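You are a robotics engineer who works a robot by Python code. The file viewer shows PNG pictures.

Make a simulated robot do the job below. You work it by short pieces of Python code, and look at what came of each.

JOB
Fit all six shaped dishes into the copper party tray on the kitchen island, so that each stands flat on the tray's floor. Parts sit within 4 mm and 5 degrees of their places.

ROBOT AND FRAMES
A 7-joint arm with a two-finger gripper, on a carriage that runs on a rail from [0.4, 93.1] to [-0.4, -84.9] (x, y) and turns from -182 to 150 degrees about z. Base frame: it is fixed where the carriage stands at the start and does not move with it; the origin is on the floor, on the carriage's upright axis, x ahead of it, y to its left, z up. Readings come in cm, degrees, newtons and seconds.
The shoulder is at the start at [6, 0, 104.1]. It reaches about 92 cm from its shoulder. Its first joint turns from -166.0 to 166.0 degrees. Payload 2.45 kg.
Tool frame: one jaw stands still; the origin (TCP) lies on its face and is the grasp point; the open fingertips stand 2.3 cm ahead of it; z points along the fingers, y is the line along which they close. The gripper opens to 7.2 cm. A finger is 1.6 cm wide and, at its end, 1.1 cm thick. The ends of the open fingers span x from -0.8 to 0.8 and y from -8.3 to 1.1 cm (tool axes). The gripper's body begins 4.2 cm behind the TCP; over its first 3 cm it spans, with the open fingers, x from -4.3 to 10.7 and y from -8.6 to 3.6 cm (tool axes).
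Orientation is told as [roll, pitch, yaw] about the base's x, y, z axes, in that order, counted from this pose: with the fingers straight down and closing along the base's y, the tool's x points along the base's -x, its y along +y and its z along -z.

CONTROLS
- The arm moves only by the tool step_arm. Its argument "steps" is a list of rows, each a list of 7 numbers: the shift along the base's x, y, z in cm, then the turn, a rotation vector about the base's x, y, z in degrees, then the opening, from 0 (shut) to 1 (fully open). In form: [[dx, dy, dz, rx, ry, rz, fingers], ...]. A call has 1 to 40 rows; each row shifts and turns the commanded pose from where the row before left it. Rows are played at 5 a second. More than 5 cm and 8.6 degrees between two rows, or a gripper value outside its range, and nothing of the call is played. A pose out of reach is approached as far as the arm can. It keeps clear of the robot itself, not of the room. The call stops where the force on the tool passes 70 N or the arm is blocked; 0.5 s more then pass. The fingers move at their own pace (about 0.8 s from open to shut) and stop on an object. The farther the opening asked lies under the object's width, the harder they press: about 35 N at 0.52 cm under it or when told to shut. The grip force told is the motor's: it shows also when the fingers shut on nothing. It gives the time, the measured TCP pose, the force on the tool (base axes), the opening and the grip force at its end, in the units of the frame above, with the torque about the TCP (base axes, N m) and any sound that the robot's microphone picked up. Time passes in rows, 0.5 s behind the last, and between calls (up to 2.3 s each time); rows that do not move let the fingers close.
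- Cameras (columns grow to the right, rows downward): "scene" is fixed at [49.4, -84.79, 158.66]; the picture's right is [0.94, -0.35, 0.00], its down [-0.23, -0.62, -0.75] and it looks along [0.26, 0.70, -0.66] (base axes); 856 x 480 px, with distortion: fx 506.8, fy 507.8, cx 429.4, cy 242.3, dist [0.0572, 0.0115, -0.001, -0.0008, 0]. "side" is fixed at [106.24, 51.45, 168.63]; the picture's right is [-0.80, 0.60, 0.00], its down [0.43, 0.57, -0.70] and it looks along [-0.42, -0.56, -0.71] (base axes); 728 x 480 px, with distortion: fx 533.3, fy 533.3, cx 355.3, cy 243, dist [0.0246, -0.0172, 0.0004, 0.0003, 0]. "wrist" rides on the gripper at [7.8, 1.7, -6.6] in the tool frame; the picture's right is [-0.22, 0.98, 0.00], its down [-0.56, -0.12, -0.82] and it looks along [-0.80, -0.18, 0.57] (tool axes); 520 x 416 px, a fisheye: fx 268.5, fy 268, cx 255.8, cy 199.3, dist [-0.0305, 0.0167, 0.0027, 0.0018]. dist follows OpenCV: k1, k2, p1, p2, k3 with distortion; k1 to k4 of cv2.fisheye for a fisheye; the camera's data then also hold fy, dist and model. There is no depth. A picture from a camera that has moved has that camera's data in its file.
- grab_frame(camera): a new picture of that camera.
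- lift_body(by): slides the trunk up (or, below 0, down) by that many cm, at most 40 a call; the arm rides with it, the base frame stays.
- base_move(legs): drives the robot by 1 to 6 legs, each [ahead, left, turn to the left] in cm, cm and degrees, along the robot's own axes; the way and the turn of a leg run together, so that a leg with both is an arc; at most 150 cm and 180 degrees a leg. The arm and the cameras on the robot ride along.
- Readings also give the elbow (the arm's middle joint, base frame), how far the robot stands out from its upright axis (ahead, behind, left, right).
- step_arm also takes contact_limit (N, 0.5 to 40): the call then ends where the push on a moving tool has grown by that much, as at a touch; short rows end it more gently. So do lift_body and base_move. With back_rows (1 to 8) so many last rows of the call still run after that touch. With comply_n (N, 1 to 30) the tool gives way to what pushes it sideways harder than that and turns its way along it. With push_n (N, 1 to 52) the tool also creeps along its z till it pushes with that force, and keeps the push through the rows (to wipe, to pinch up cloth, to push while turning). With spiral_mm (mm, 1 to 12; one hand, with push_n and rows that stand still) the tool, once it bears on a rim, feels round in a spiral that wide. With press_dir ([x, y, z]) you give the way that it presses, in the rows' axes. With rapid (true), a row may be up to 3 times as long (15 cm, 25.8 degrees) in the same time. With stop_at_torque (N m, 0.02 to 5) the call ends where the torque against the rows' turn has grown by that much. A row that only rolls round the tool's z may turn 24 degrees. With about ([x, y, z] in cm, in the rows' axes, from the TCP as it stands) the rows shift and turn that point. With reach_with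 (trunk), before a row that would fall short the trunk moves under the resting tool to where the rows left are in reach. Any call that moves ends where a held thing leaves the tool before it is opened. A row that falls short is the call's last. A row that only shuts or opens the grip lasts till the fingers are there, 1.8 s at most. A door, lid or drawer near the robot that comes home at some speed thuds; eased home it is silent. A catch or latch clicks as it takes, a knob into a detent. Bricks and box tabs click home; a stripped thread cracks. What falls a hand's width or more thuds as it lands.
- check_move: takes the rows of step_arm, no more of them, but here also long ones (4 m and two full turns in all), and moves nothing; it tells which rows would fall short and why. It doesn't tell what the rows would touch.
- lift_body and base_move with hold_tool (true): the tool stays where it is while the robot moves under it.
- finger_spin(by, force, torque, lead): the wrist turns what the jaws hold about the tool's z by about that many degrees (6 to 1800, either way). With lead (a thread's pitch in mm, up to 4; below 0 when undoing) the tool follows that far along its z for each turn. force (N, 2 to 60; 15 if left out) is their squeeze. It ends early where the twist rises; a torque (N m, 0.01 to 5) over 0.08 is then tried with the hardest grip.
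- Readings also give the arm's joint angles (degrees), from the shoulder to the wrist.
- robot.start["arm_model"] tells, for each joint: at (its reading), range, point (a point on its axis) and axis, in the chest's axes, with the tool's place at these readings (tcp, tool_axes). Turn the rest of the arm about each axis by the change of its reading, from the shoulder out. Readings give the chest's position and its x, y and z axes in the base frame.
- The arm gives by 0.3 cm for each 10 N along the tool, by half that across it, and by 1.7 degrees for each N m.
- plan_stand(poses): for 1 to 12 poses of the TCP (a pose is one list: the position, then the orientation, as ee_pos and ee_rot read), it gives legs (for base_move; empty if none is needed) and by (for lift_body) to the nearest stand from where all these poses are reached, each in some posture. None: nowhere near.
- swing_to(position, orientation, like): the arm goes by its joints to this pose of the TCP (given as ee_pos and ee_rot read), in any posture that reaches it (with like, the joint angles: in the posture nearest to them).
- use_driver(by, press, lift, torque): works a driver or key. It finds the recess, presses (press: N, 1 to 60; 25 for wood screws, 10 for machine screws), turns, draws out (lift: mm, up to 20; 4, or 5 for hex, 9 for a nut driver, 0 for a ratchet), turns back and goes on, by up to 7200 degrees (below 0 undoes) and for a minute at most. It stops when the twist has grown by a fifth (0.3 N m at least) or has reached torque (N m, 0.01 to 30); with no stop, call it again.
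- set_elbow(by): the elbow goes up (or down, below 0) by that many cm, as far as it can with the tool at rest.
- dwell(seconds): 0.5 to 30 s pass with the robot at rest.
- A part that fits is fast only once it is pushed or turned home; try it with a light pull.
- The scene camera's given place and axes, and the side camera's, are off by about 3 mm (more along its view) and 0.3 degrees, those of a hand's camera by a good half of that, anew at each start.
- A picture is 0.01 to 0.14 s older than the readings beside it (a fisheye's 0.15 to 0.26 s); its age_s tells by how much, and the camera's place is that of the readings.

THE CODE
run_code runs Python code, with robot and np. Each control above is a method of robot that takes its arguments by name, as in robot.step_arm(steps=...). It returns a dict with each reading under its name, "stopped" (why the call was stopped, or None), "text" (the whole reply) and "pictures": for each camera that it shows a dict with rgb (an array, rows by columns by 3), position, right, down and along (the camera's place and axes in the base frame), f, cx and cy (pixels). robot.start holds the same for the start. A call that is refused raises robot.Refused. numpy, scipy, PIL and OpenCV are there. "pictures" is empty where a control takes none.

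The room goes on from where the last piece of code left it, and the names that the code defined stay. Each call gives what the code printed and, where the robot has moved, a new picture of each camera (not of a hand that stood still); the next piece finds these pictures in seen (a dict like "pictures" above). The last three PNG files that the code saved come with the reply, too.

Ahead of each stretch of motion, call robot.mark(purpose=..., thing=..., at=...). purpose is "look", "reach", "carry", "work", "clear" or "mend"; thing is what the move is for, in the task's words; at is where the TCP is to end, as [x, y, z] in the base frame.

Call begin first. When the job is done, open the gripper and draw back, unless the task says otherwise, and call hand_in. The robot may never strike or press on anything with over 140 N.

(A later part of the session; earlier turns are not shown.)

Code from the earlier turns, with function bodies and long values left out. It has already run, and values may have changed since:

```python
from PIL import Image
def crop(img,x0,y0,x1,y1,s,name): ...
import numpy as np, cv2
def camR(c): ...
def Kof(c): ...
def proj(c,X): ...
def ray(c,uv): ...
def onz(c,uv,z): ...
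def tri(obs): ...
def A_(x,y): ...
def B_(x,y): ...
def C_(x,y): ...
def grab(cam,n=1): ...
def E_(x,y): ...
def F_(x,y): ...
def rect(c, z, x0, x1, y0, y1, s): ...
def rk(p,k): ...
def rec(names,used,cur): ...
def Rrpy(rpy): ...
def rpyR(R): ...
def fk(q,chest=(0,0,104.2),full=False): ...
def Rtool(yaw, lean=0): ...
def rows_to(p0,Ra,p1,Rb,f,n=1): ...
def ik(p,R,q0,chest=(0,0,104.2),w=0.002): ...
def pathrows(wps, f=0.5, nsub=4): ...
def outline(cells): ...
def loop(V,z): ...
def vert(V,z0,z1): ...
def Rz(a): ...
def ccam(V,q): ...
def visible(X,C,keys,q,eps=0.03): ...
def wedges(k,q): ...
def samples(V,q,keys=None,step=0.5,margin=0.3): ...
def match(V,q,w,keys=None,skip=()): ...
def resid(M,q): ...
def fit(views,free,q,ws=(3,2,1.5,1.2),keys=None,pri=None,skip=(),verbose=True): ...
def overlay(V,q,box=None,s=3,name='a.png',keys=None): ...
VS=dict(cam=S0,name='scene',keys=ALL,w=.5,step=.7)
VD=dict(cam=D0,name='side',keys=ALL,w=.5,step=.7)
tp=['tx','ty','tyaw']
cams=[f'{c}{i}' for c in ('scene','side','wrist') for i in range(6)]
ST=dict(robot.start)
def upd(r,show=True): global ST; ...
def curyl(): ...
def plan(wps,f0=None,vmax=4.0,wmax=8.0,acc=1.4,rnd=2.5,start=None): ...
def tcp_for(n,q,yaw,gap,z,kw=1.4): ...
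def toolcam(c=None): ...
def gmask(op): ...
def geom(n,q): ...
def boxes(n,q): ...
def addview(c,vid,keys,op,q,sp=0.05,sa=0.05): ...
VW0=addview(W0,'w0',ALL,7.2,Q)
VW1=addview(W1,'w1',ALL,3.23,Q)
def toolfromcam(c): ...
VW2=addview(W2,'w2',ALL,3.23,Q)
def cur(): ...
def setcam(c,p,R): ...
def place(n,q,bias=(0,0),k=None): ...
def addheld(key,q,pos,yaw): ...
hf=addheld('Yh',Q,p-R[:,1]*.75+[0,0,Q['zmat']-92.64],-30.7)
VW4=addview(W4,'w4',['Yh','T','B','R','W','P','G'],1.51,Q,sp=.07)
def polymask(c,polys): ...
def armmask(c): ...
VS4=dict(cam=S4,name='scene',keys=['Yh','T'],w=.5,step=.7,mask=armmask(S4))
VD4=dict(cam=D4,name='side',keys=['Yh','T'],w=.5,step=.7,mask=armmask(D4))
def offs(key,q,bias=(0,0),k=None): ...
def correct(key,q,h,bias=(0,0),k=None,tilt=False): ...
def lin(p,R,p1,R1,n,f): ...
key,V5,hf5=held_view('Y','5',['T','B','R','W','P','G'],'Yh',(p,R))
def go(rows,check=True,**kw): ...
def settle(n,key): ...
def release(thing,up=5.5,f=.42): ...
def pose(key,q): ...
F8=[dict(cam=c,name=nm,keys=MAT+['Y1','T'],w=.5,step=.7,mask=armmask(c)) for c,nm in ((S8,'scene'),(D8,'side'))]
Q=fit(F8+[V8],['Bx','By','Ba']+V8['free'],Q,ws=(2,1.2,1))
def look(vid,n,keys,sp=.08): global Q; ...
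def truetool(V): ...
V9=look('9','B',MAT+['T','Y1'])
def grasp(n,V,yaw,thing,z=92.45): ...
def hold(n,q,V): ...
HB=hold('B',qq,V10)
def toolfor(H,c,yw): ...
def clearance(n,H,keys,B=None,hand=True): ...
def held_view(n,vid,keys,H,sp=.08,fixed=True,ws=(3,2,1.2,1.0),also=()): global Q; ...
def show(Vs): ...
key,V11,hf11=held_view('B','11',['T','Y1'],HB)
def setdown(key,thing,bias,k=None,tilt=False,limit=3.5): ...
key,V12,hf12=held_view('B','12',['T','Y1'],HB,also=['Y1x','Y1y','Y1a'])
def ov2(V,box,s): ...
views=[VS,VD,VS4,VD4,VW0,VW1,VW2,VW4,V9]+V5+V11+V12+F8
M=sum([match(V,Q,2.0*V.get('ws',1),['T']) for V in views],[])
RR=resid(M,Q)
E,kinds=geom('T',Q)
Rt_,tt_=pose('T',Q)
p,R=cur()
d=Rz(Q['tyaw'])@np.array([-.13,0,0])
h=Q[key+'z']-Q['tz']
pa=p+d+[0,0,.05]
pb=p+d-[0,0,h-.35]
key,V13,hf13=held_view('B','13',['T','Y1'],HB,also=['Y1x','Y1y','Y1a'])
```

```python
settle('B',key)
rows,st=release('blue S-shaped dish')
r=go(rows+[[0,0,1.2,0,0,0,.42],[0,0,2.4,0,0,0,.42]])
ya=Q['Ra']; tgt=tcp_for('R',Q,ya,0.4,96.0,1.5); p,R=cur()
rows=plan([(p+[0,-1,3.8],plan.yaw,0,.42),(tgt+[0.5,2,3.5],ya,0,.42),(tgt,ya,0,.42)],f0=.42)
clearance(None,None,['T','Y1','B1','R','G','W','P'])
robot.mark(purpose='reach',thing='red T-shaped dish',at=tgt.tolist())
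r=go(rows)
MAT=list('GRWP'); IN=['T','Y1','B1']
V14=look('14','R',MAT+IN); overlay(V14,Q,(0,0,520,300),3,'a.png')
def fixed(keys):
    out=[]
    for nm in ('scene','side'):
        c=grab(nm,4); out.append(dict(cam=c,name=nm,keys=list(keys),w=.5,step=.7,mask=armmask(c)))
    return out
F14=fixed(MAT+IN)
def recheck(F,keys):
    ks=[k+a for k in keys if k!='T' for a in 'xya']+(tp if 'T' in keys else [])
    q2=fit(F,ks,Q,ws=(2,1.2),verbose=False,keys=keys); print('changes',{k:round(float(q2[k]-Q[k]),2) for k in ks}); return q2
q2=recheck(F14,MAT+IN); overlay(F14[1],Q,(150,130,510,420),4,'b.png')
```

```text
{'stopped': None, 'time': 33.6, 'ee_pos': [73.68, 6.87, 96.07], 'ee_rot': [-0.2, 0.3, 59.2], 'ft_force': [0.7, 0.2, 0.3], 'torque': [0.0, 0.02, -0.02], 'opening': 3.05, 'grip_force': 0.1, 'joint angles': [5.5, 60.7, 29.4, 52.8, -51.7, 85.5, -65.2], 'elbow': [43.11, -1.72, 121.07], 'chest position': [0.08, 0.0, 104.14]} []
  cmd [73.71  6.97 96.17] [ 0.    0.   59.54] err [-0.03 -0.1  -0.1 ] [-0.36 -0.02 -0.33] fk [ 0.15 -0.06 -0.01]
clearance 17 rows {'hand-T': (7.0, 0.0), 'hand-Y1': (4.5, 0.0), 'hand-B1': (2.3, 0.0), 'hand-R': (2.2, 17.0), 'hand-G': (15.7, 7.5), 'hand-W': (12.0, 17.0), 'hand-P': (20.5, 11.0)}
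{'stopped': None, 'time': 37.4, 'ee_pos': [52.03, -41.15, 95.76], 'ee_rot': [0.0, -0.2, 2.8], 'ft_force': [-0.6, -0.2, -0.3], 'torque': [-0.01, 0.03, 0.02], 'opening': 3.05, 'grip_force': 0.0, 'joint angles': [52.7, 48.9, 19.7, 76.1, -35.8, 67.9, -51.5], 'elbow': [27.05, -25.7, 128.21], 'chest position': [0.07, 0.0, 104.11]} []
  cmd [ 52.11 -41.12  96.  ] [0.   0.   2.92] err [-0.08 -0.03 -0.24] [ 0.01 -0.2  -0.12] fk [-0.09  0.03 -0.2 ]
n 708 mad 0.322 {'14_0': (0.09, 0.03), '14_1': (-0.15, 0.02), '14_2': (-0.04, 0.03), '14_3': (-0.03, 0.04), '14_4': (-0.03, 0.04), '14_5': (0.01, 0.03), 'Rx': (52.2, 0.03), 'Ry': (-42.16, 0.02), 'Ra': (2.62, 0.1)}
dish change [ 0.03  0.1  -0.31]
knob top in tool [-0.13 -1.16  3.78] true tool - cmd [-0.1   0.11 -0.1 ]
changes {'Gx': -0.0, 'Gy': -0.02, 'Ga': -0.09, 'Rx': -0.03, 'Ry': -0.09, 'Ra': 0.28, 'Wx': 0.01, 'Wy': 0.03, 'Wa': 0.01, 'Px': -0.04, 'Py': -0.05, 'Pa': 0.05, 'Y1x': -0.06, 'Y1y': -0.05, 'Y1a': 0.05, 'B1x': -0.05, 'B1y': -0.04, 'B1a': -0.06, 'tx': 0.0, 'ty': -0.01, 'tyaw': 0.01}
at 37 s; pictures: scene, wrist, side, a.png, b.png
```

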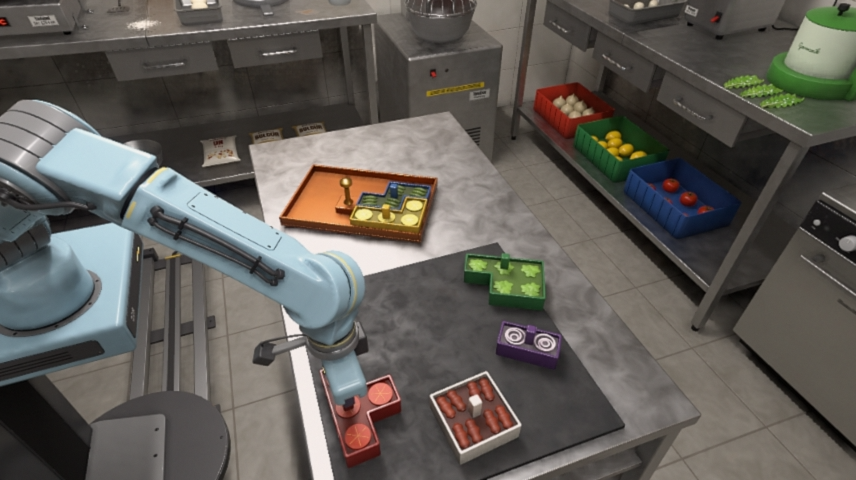

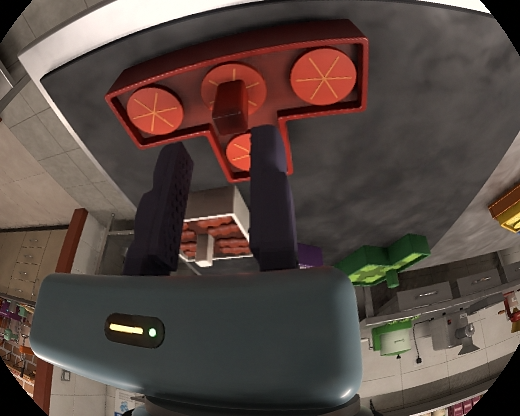

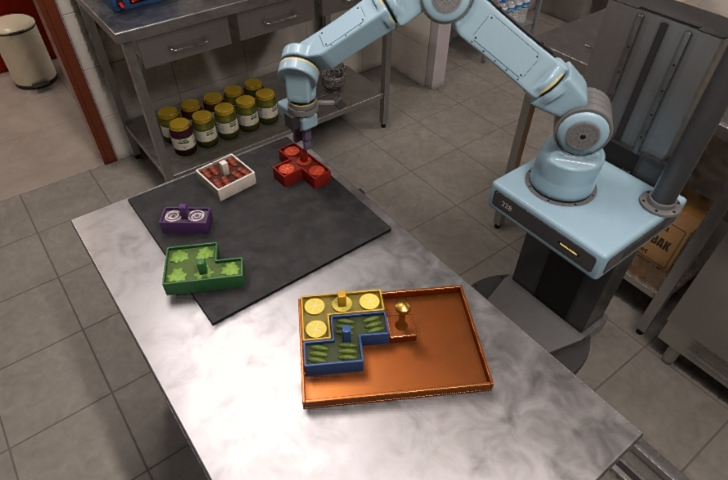

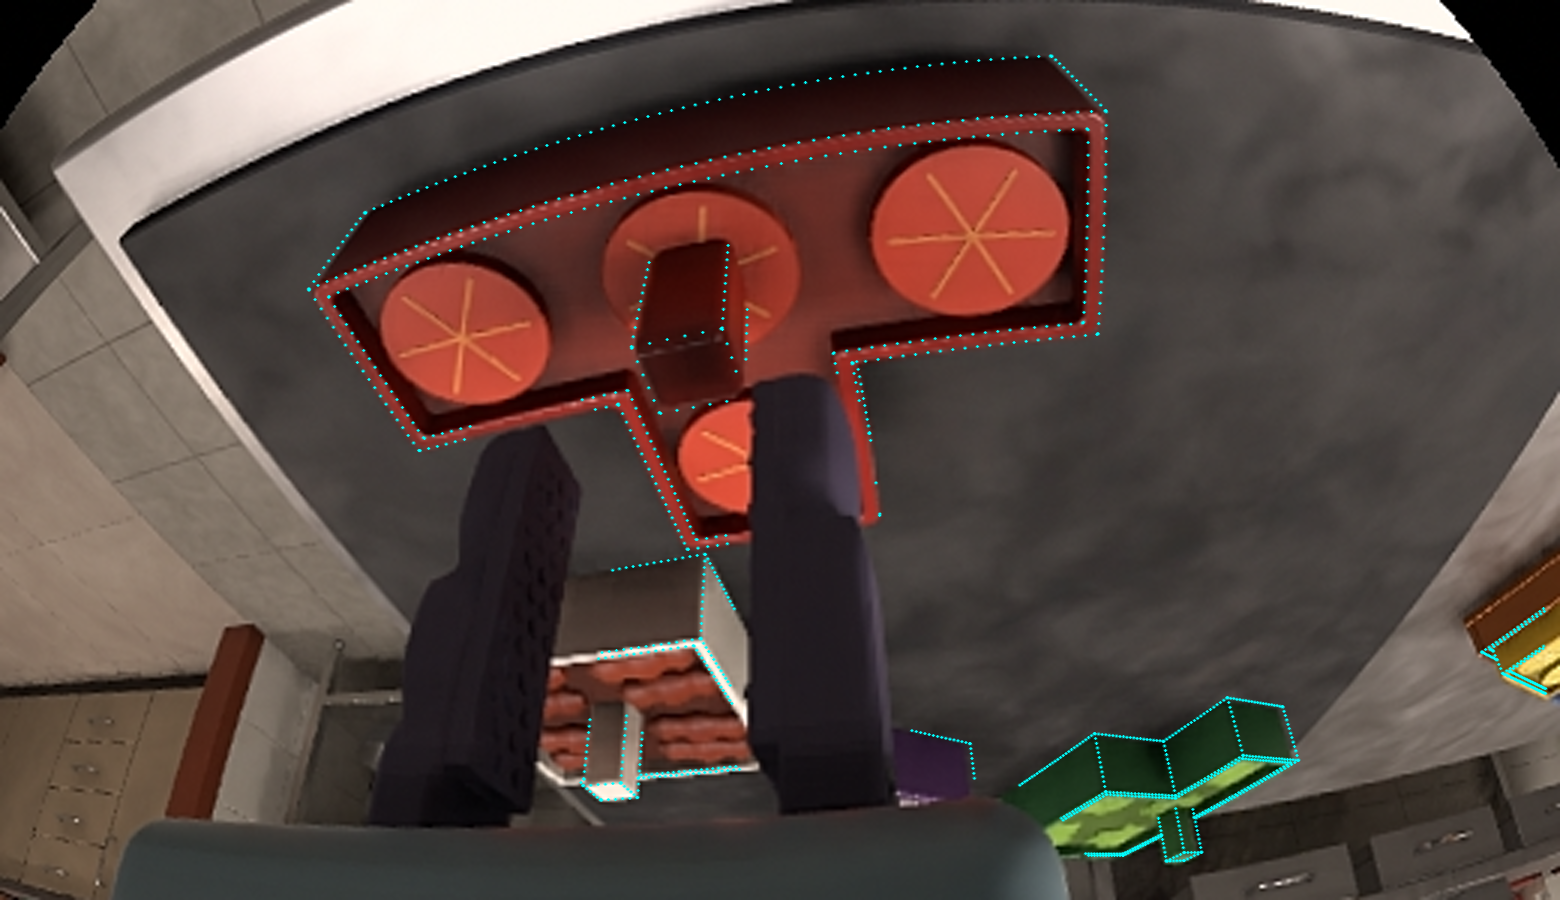

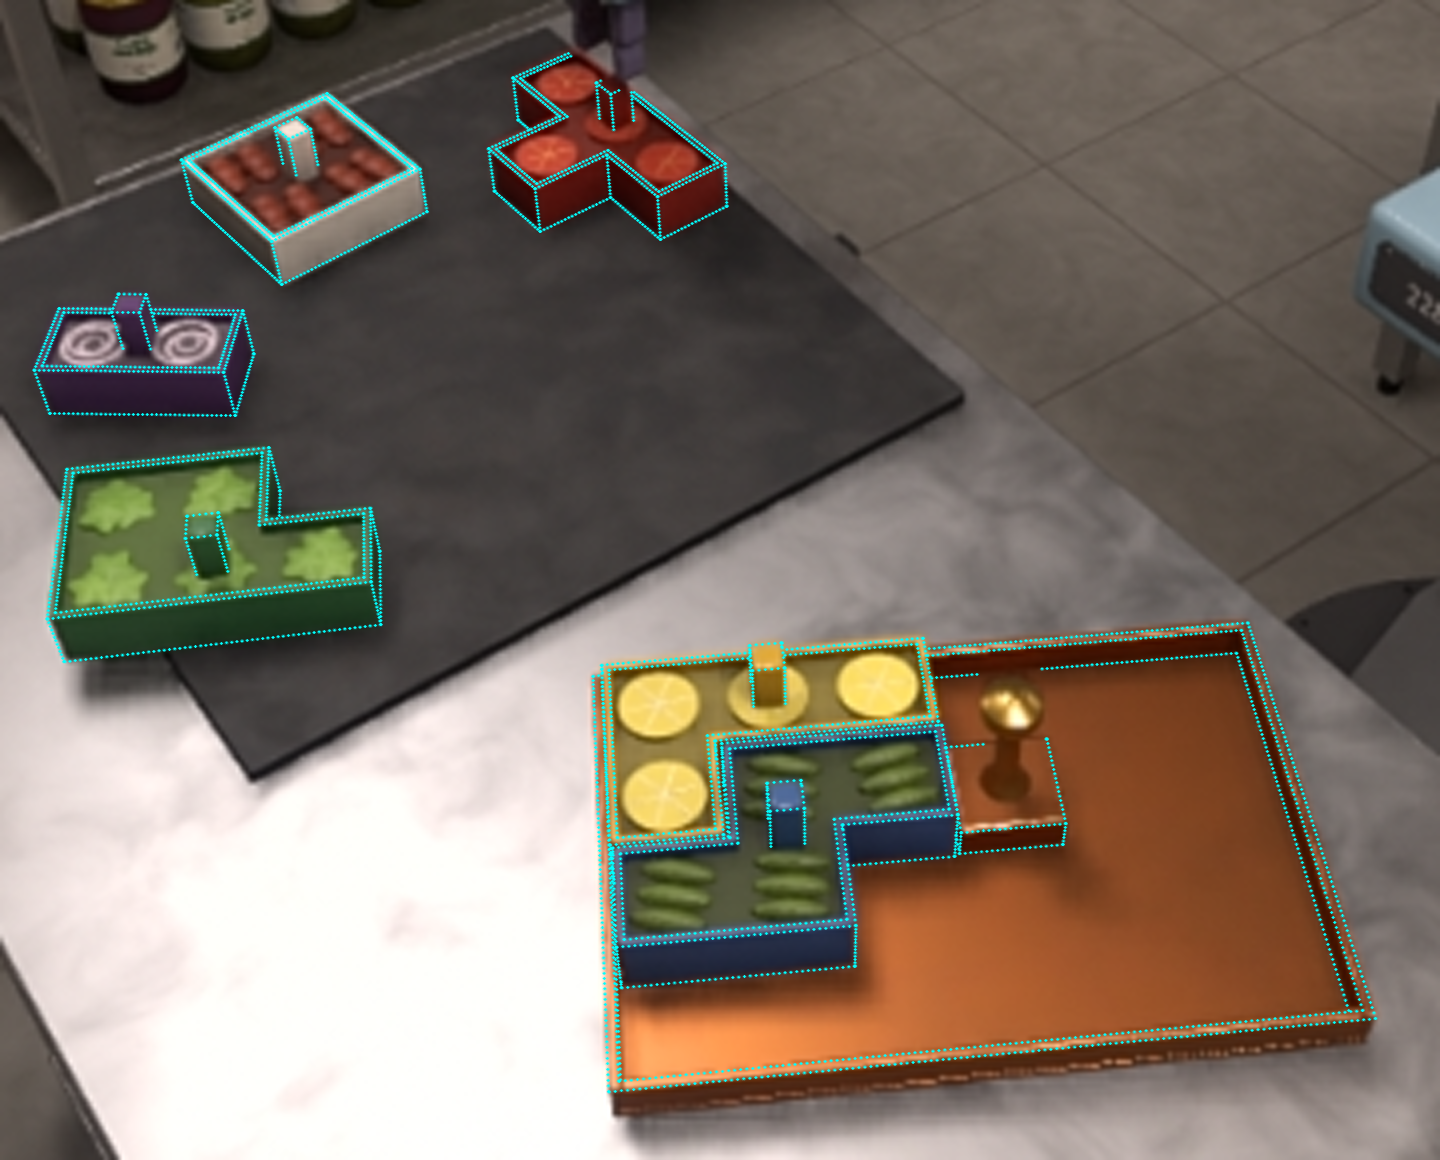

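```python
r=grasp('R',V14,Q['Ra'],'red T-shaped dish')
assert 1.35<r['opening']<1.65 and r['grip_force']>25
def gripfit(n,vid,keys):
    c=grab('wrist',3); setcam(c,*cur()); V=addview(c,vid,keys,ST['opening'],Q,sp=.08)
    qq=fit([V],V['free']+[n+a for a in 'xya'],Q,ws=(3,2,1.2,1)); H=hold(n,qq,V); print('dish in tool',H[1].round(2)); return H,V,qq
HR,V15,qq=gripfit('R','15',MAT+IN)
c,yw=place('R',Q,(.07,.06)); tgt,Rt=toolfor(HR,c+[0,0,3.9],yw); yt=rpyR(Rt)[2]; p,R=cur(); print(tgt,yt)
vv=Rz(Q['tyaw'])[:,1]; zc=99.8
rows=plan([([p[0],p[1]+1,zc],plan.yaw,0,0),([*(tgt-vv*10)[:2],zc],yt,0,0),([tgt[0],tgt[1],zc],yt,0,0),(tgt,yt,0,0)],f0=0,vmax=3.2,acc=1.0,rnd=3)
clearance('R',HR,IN+['G','W','P'])
```

```text
{'stopped': None, 'time': 39.6, 'ee_pos': [52.21, -41.39, 92.33], 'ee_rot': [0.1, -0.2, 2.7], 'ft_force': [0.0, 0.2, -0.6], 'torque': [-0.07, -0.06, 0.0], 'opening': 1.53, 'grip_force': 35.2, 'joint angles': [52.2, 51.9, 19.0, 76.3, -35.4, 64.0, -49.6], 'elbow': [27.86, -26.53, 126.15], 'chest position': [0.07, 0.0, 104.11]} []
  cmd [ 52.22 -41.44  92.45] [0.   0.   2.62] err [-0.01  0.05 -0.12] [ 0.11 -0.2   0.08] fk [ 0.15  0.14 -0.03]
n 545 mad 0.256 {'15_0': (0.08, 0.03), '15_1': (-0.13, 0.03), '15_2': (0.06, 0.04), '15_3': (0.02, 0.04), '15_4': (-0.03, 0.04), '15_5': (-0.01, 0.04), 'Rx': (52.12, 0.05), 'Ry': (-42.06, 0.03), 'Ra': (2.97, 0.09)}
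dish in tool [ 0.12 -0.7   6.12]
[56.80079395  8.20740742 96.09723977] 59.04797355079583
clearance 22 rows {'dish-T': (1.3, 19.5), 'dish-Y1': (0.7, 22.0), 'dish-B1': (0.6, 22.0), 'dish-G': (20.3, 9.0), 'dish-W': (4.5, 0.0), 'dish-P': (18.8, 2.5), 'hand-T': (3.0, 21.0), 'hand-Y1': (6.3, 22.0), 'hand-B1': (6.4, 22.0), 'hand-G': (24.4, 11.2), 'hand-W': (10.5, 0.0), 'hand-P': (23.2, 0.0)}
at 40 s; pictures: scene, wrist, side
```

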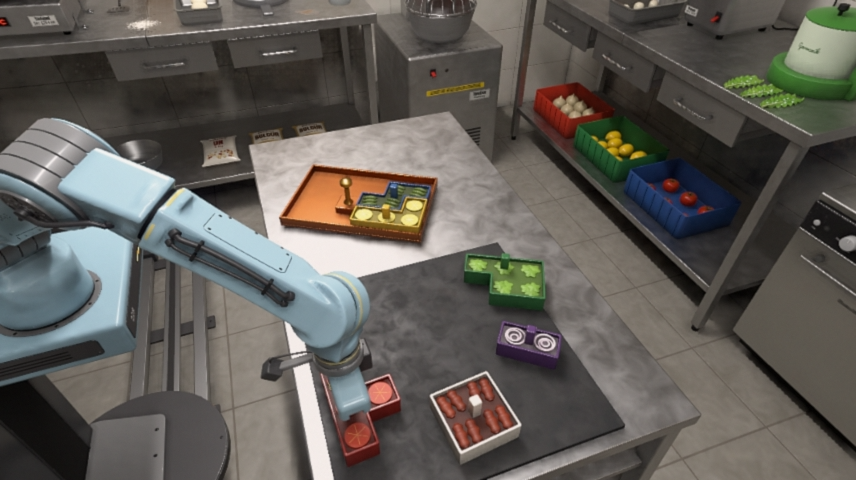

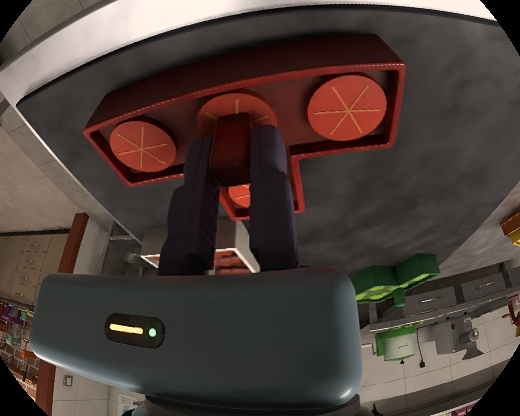

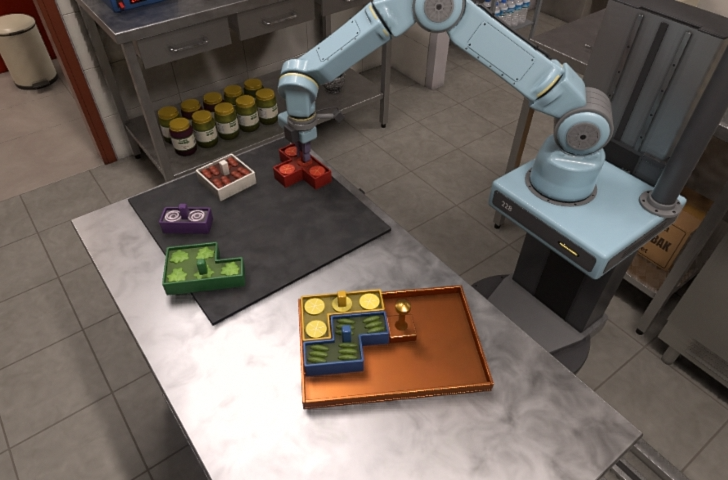

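```python
robot.mark(purpose='carry',thing='red T-shaped dish',at=tgt.tolist())
r=go(rows)
key,V16,hf16=held_view('R','16',IN,HR); offs(key,Q); show(V16)
```

```text
{'stopped': None, 'time': 44.5, 'ee_pos': [56.75, 8.11, 96.08], 'ee_rot': [-0.1, 0.0, 58.8], 'ft_force': [-0.5, 0.2, -2.3], 'torque': [-0.02, 0.06, 0.0], 'opening': 1.53, 'grip_force': 35.8, 'joint angles': [14.9, 39.7, 35.4, 101.7, -44.9, 56.3, -39.0], 'elbow': [34.04, -5.38, 133.2], 'chest position': [0.07, 0.0, 104.14]} []
  cmd [56.8   8.21 96.1 ] [ 0.    0.   59.05] err [-0.05 -0.1  -0.02] [-0.05 -0.09 -0.25] fk [0.05 0.04 0.01]
n 2417 mad 0.271 {'Rh16x': (57.31, 0.02), 'Rh16y': (7.72, 0.02), 'Rh16z': (89.86, 0.02), 'Rh16a': (58.99, 0.15), 'Rh16rx': (-0.28, 0.18), 'Rh16ry': (0.04, 0.21), '16_0': (0.12, 0.02), '16_1': (-0.07, 0.02), '16_2': (0.08, 0.01), '16_3': (-0.01, 0.04), '16_4': (-0.01, 0.04), '16_5': (-0.09, 0.03)}
Rh16 off u,v,z [0.056 0.029 3.781] yaw -0.41 tilt -0.28 0.04
at 44 s; pictures: scene, wrist, side, a.png, b.png, c.png
```

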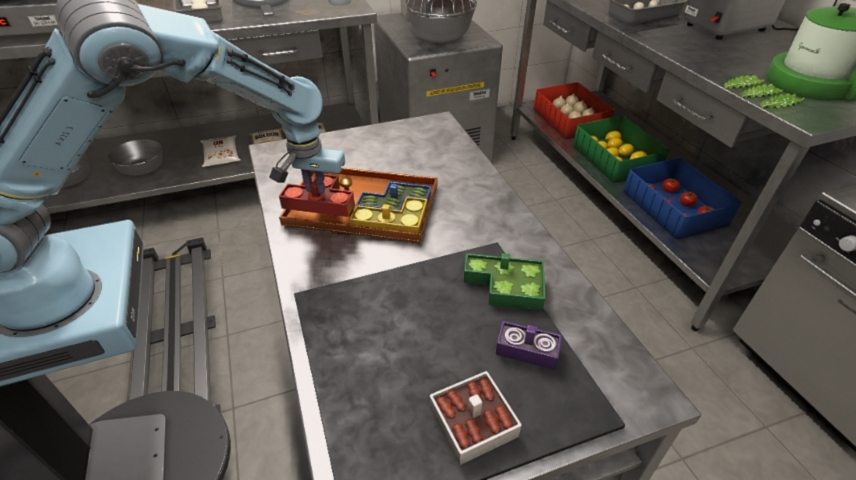

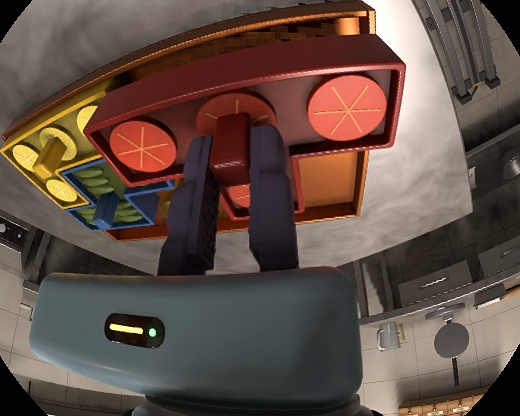

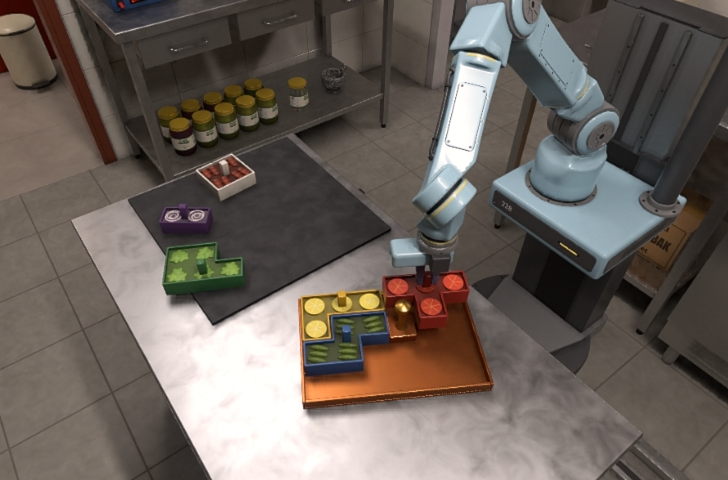

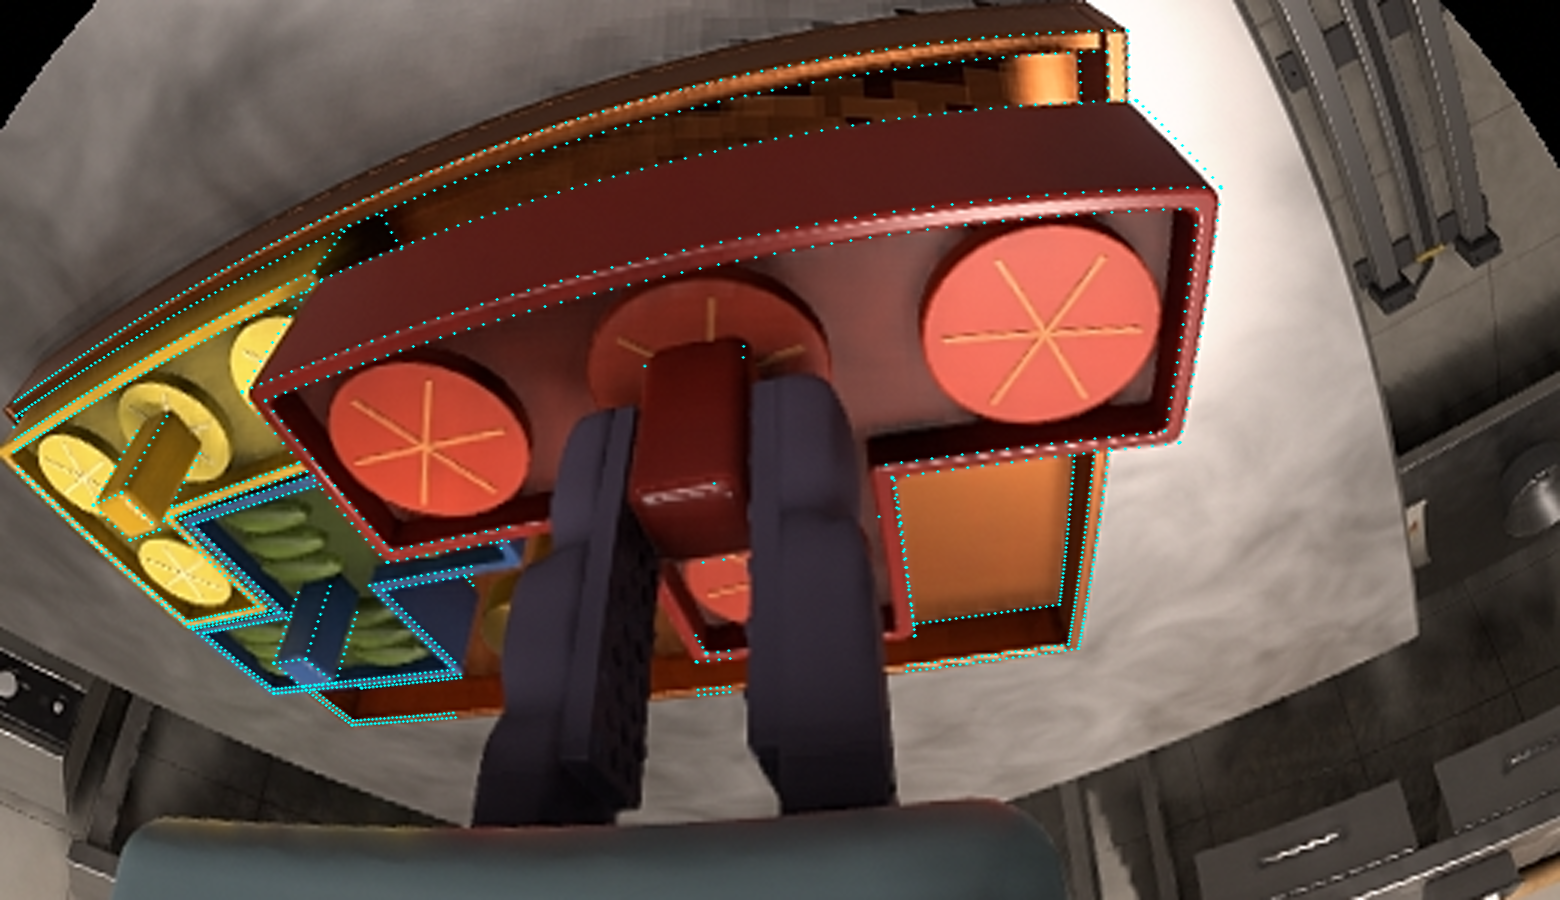

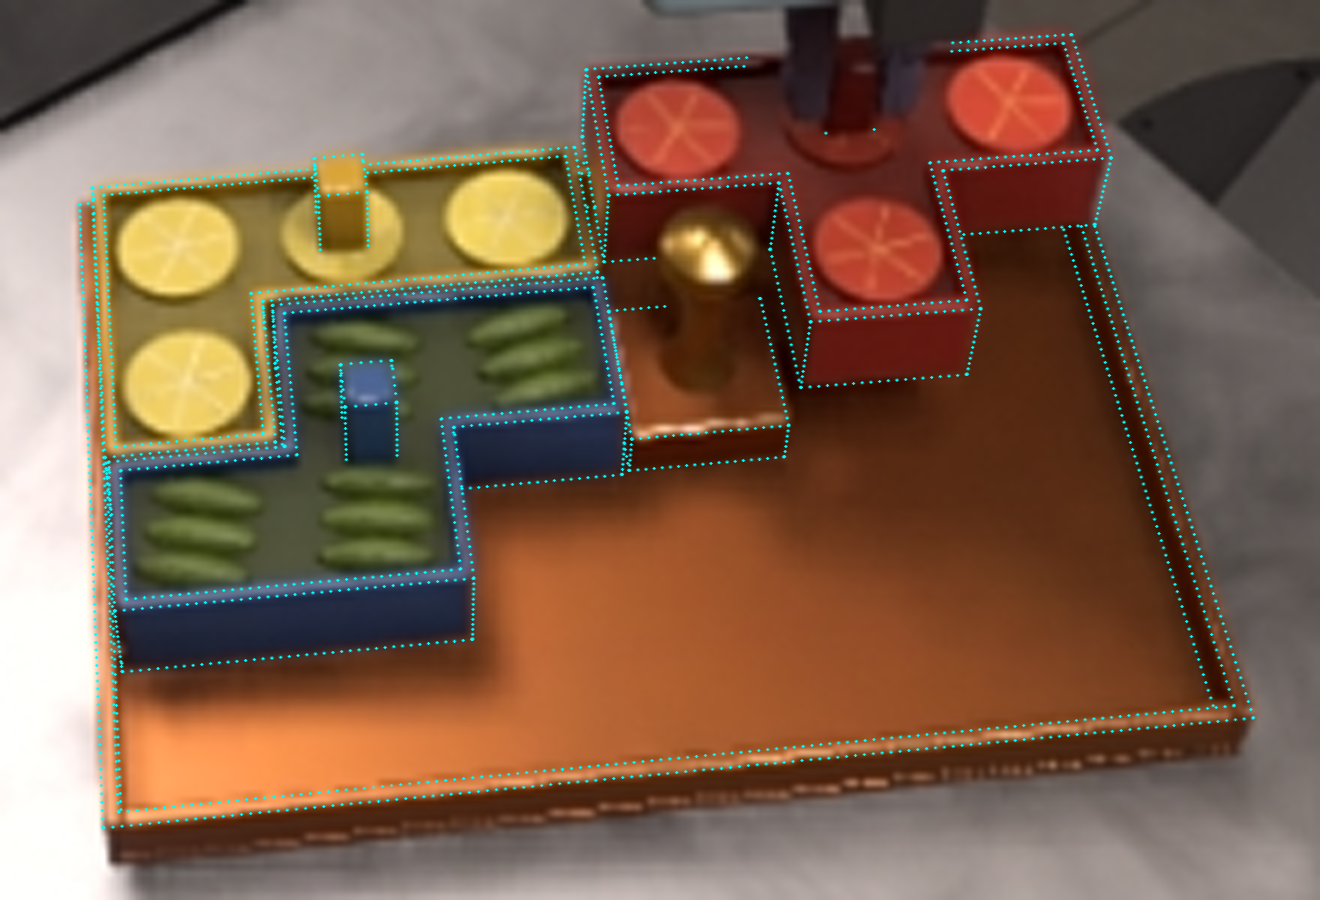

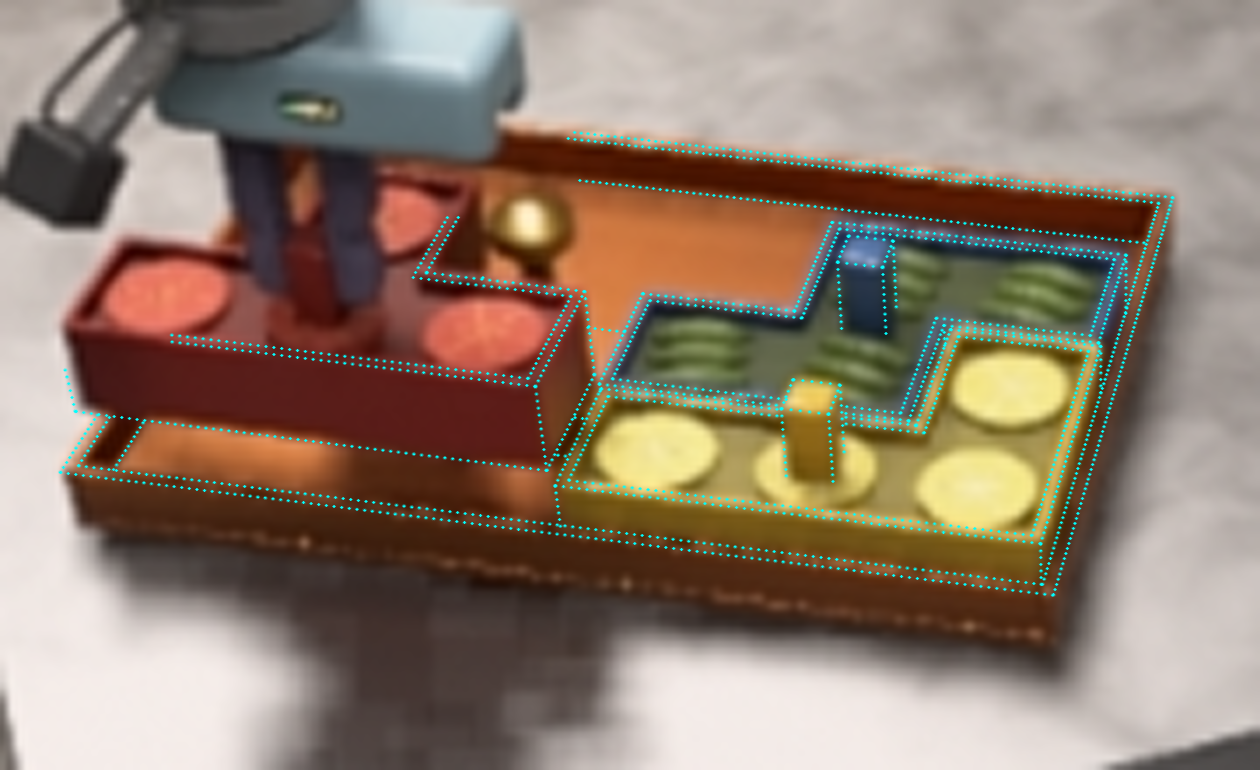

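```python
import time; t0=time.time()
VV=[VW4]+V5+V11+[V12[0],V13[0]]+V16+F14+[VS,VD]
fr=tp+['tz']+cams+['p','g','t','H','tH','tc','tt','bw','bH']+hf+hf5+hf11+hf12+hf13+hf16+[k+a for k in ('Y1','B1') for a in 'xya']+sum([V['free'] for V in VV if 'free' in V],[])
Qb=dict(Q)
q2=fit(VV,fr,Q,ws=(.9,.8),verbose=False)
print(time.time()-t0,{k:(round(float(Q[k]),2),round(float(q2[k]),2)) for k in fr[:31]})
for k in ('Y1','B1','Bh12',key): offs(k,q2)
```

```text
85.85080361366272 {'tx': (67.93, 67.97), 'ty': (10.47, 10.44), 'tyaw': (-30.6, -30.6), 'tz': (86.08, 86.14), 'scene0': (0.08, 0.02), 'scene1': (-0.03, -0.07), 'scene2': (-0.92, -0.88), 'scene3': (0.26, 0.26), 'scene4': (0.07, 0.02), 'scene5': (0.35, 0.32), 'side0': (0.1, -0.02), 'side1': (-0.03, -0.01), 'side2': (0.2, 0.24), 'side3': (-0.04, -0.06), 'side4': (0.07, 0.03), 'side5': (0.17, 0.15), 'wrist0': (0.2, 0.23), 'wrist1': (-0.06, 0.06), 'wrist2': (0.09, 0.07), 'wrist3': (0.18, 0.04), 'wrist4': (-0.07, -0.03), 'wrist5': (-0.04, -0.11), 'p': (5.2, 5.18), 'g': (0.16, 0.15), 't': (0.34, 0.34), 'H': (3.27, 3.3), 'tH': (1.76, 1.8), 'tc': (0.09, 0.1), 'tt': (0.43, 0.47), 'bw': (4.81, 4.76), 'bH': (1.66, 1.67)}
Y1 off u,v,z [ 0.125 -0.069  0.   ] yaw 0.17 tilt 0 0
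B1 off u,v,z [-0.007 -0.009  0.   ] yaw 0.0 tilt 0 0
Bh12 off u,v,z [ 0.134 -0.013  1.774] yaw -0.2 tilt -0.2 -0.08
Rh16 off u,v,z [0.035 0.012 3.801] yaw -0.5 tilt -0.31 0.05
at 44 s; pictures: none, as the robot has not moved
```

```python
Q=q2; Q['zmat']+=0.0
def setdown(key,thing,bias,bias2,k=None,tilt=False,limit=3.5):
    p,R=cur(); h=Q[key+'z']-Q['tz']
    pa,Ra=correct(key,Q,h-.25,bias,k,tilt); pm,_=correct(key,Q,1.1,bias,k,tilt); pb,_=correct(key,Q,0.35,bias2,k,tilt); pc=pb+[0,0,-.8]
    robot.mark(purpose='carry',thing=thing,at=(pb+[0,0,-.35]).tolist())
    n=int(np.ceil((pa[2]-pm[2])/.3))
    r=go(lin(p,R,pa,Ra,2,0)+lin(pa,Ra,pm,Ra,n,0)+lin(pm,Ra,pb,Ra,3,0)+lin(pb,Ra,pc,Ra,7,0),contact_limit=limit)
    print('height left by command',round(cur()[0][2]-(pb[2]-.35),2)); return r
r=setdown(key,'red T-shaped dish',(.04,.04),(0,-.02))
key,V17,hf17=held_view('R','17',IN,HR); offs(key,Q); show(V17)
```

```text
{'stopped': "stopped in row 19: the force on the tool changed by as much as was asked; the commanded pose now lies on the row's line, as far along as the tool got", 'time': 48.7, 'ee_pos': [56.67, 8.35, 92.22], 'ee_rot': [-0.2, 0.1, 59.2], 'ft_force': [-0.8, 0.4, -2.7], 'torque': [-0.02, 0.01, 0.01], 'opening': 1.53, 'grip_force': 35.1, 'joint angles': [13.5, 42.9, 33.2, 103.2, -46.2, 51.0, -35.7], 'elbow': [35.79, -4.95, 131.52], 'chest position': [0.09, 0.0, 104.13]} []
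  cmd [56.75  8.19 92.29] [ 0.    0.   59.54] err [-0.08  0.16 -0.07] [-0.19 -0.12 -0.34] fk [0.05 0.02 0.07]
height left by command -0.01
n 2255 mad 0.234 {'Rh17x': (57.27, 0.02), 'Rh17y': (7.63, 0.02), 'Rh17z': (86.21, 0.02), 'Rh17a': (59.4, 0.17), 'Rh17rx': (-0.28, 0.21), 'Rh17ry': (0.07, 0.24), '17_0': (0.01, 0.02), '17_1': (-0.02, 0.01), '17_2': (-0.04, 0.01), '17_3': (0.04, 0.04), '17_4': (-0.0, 0.04), '17_5': (-0.0, 0.03)}
Rh17 off u,v,z [-0.015 -0.099  0.076] yaw -0.0 tilt -0.28 0.07
at 49 s; pictures: scene, wrist, side, a.png, b.png, c.png
```

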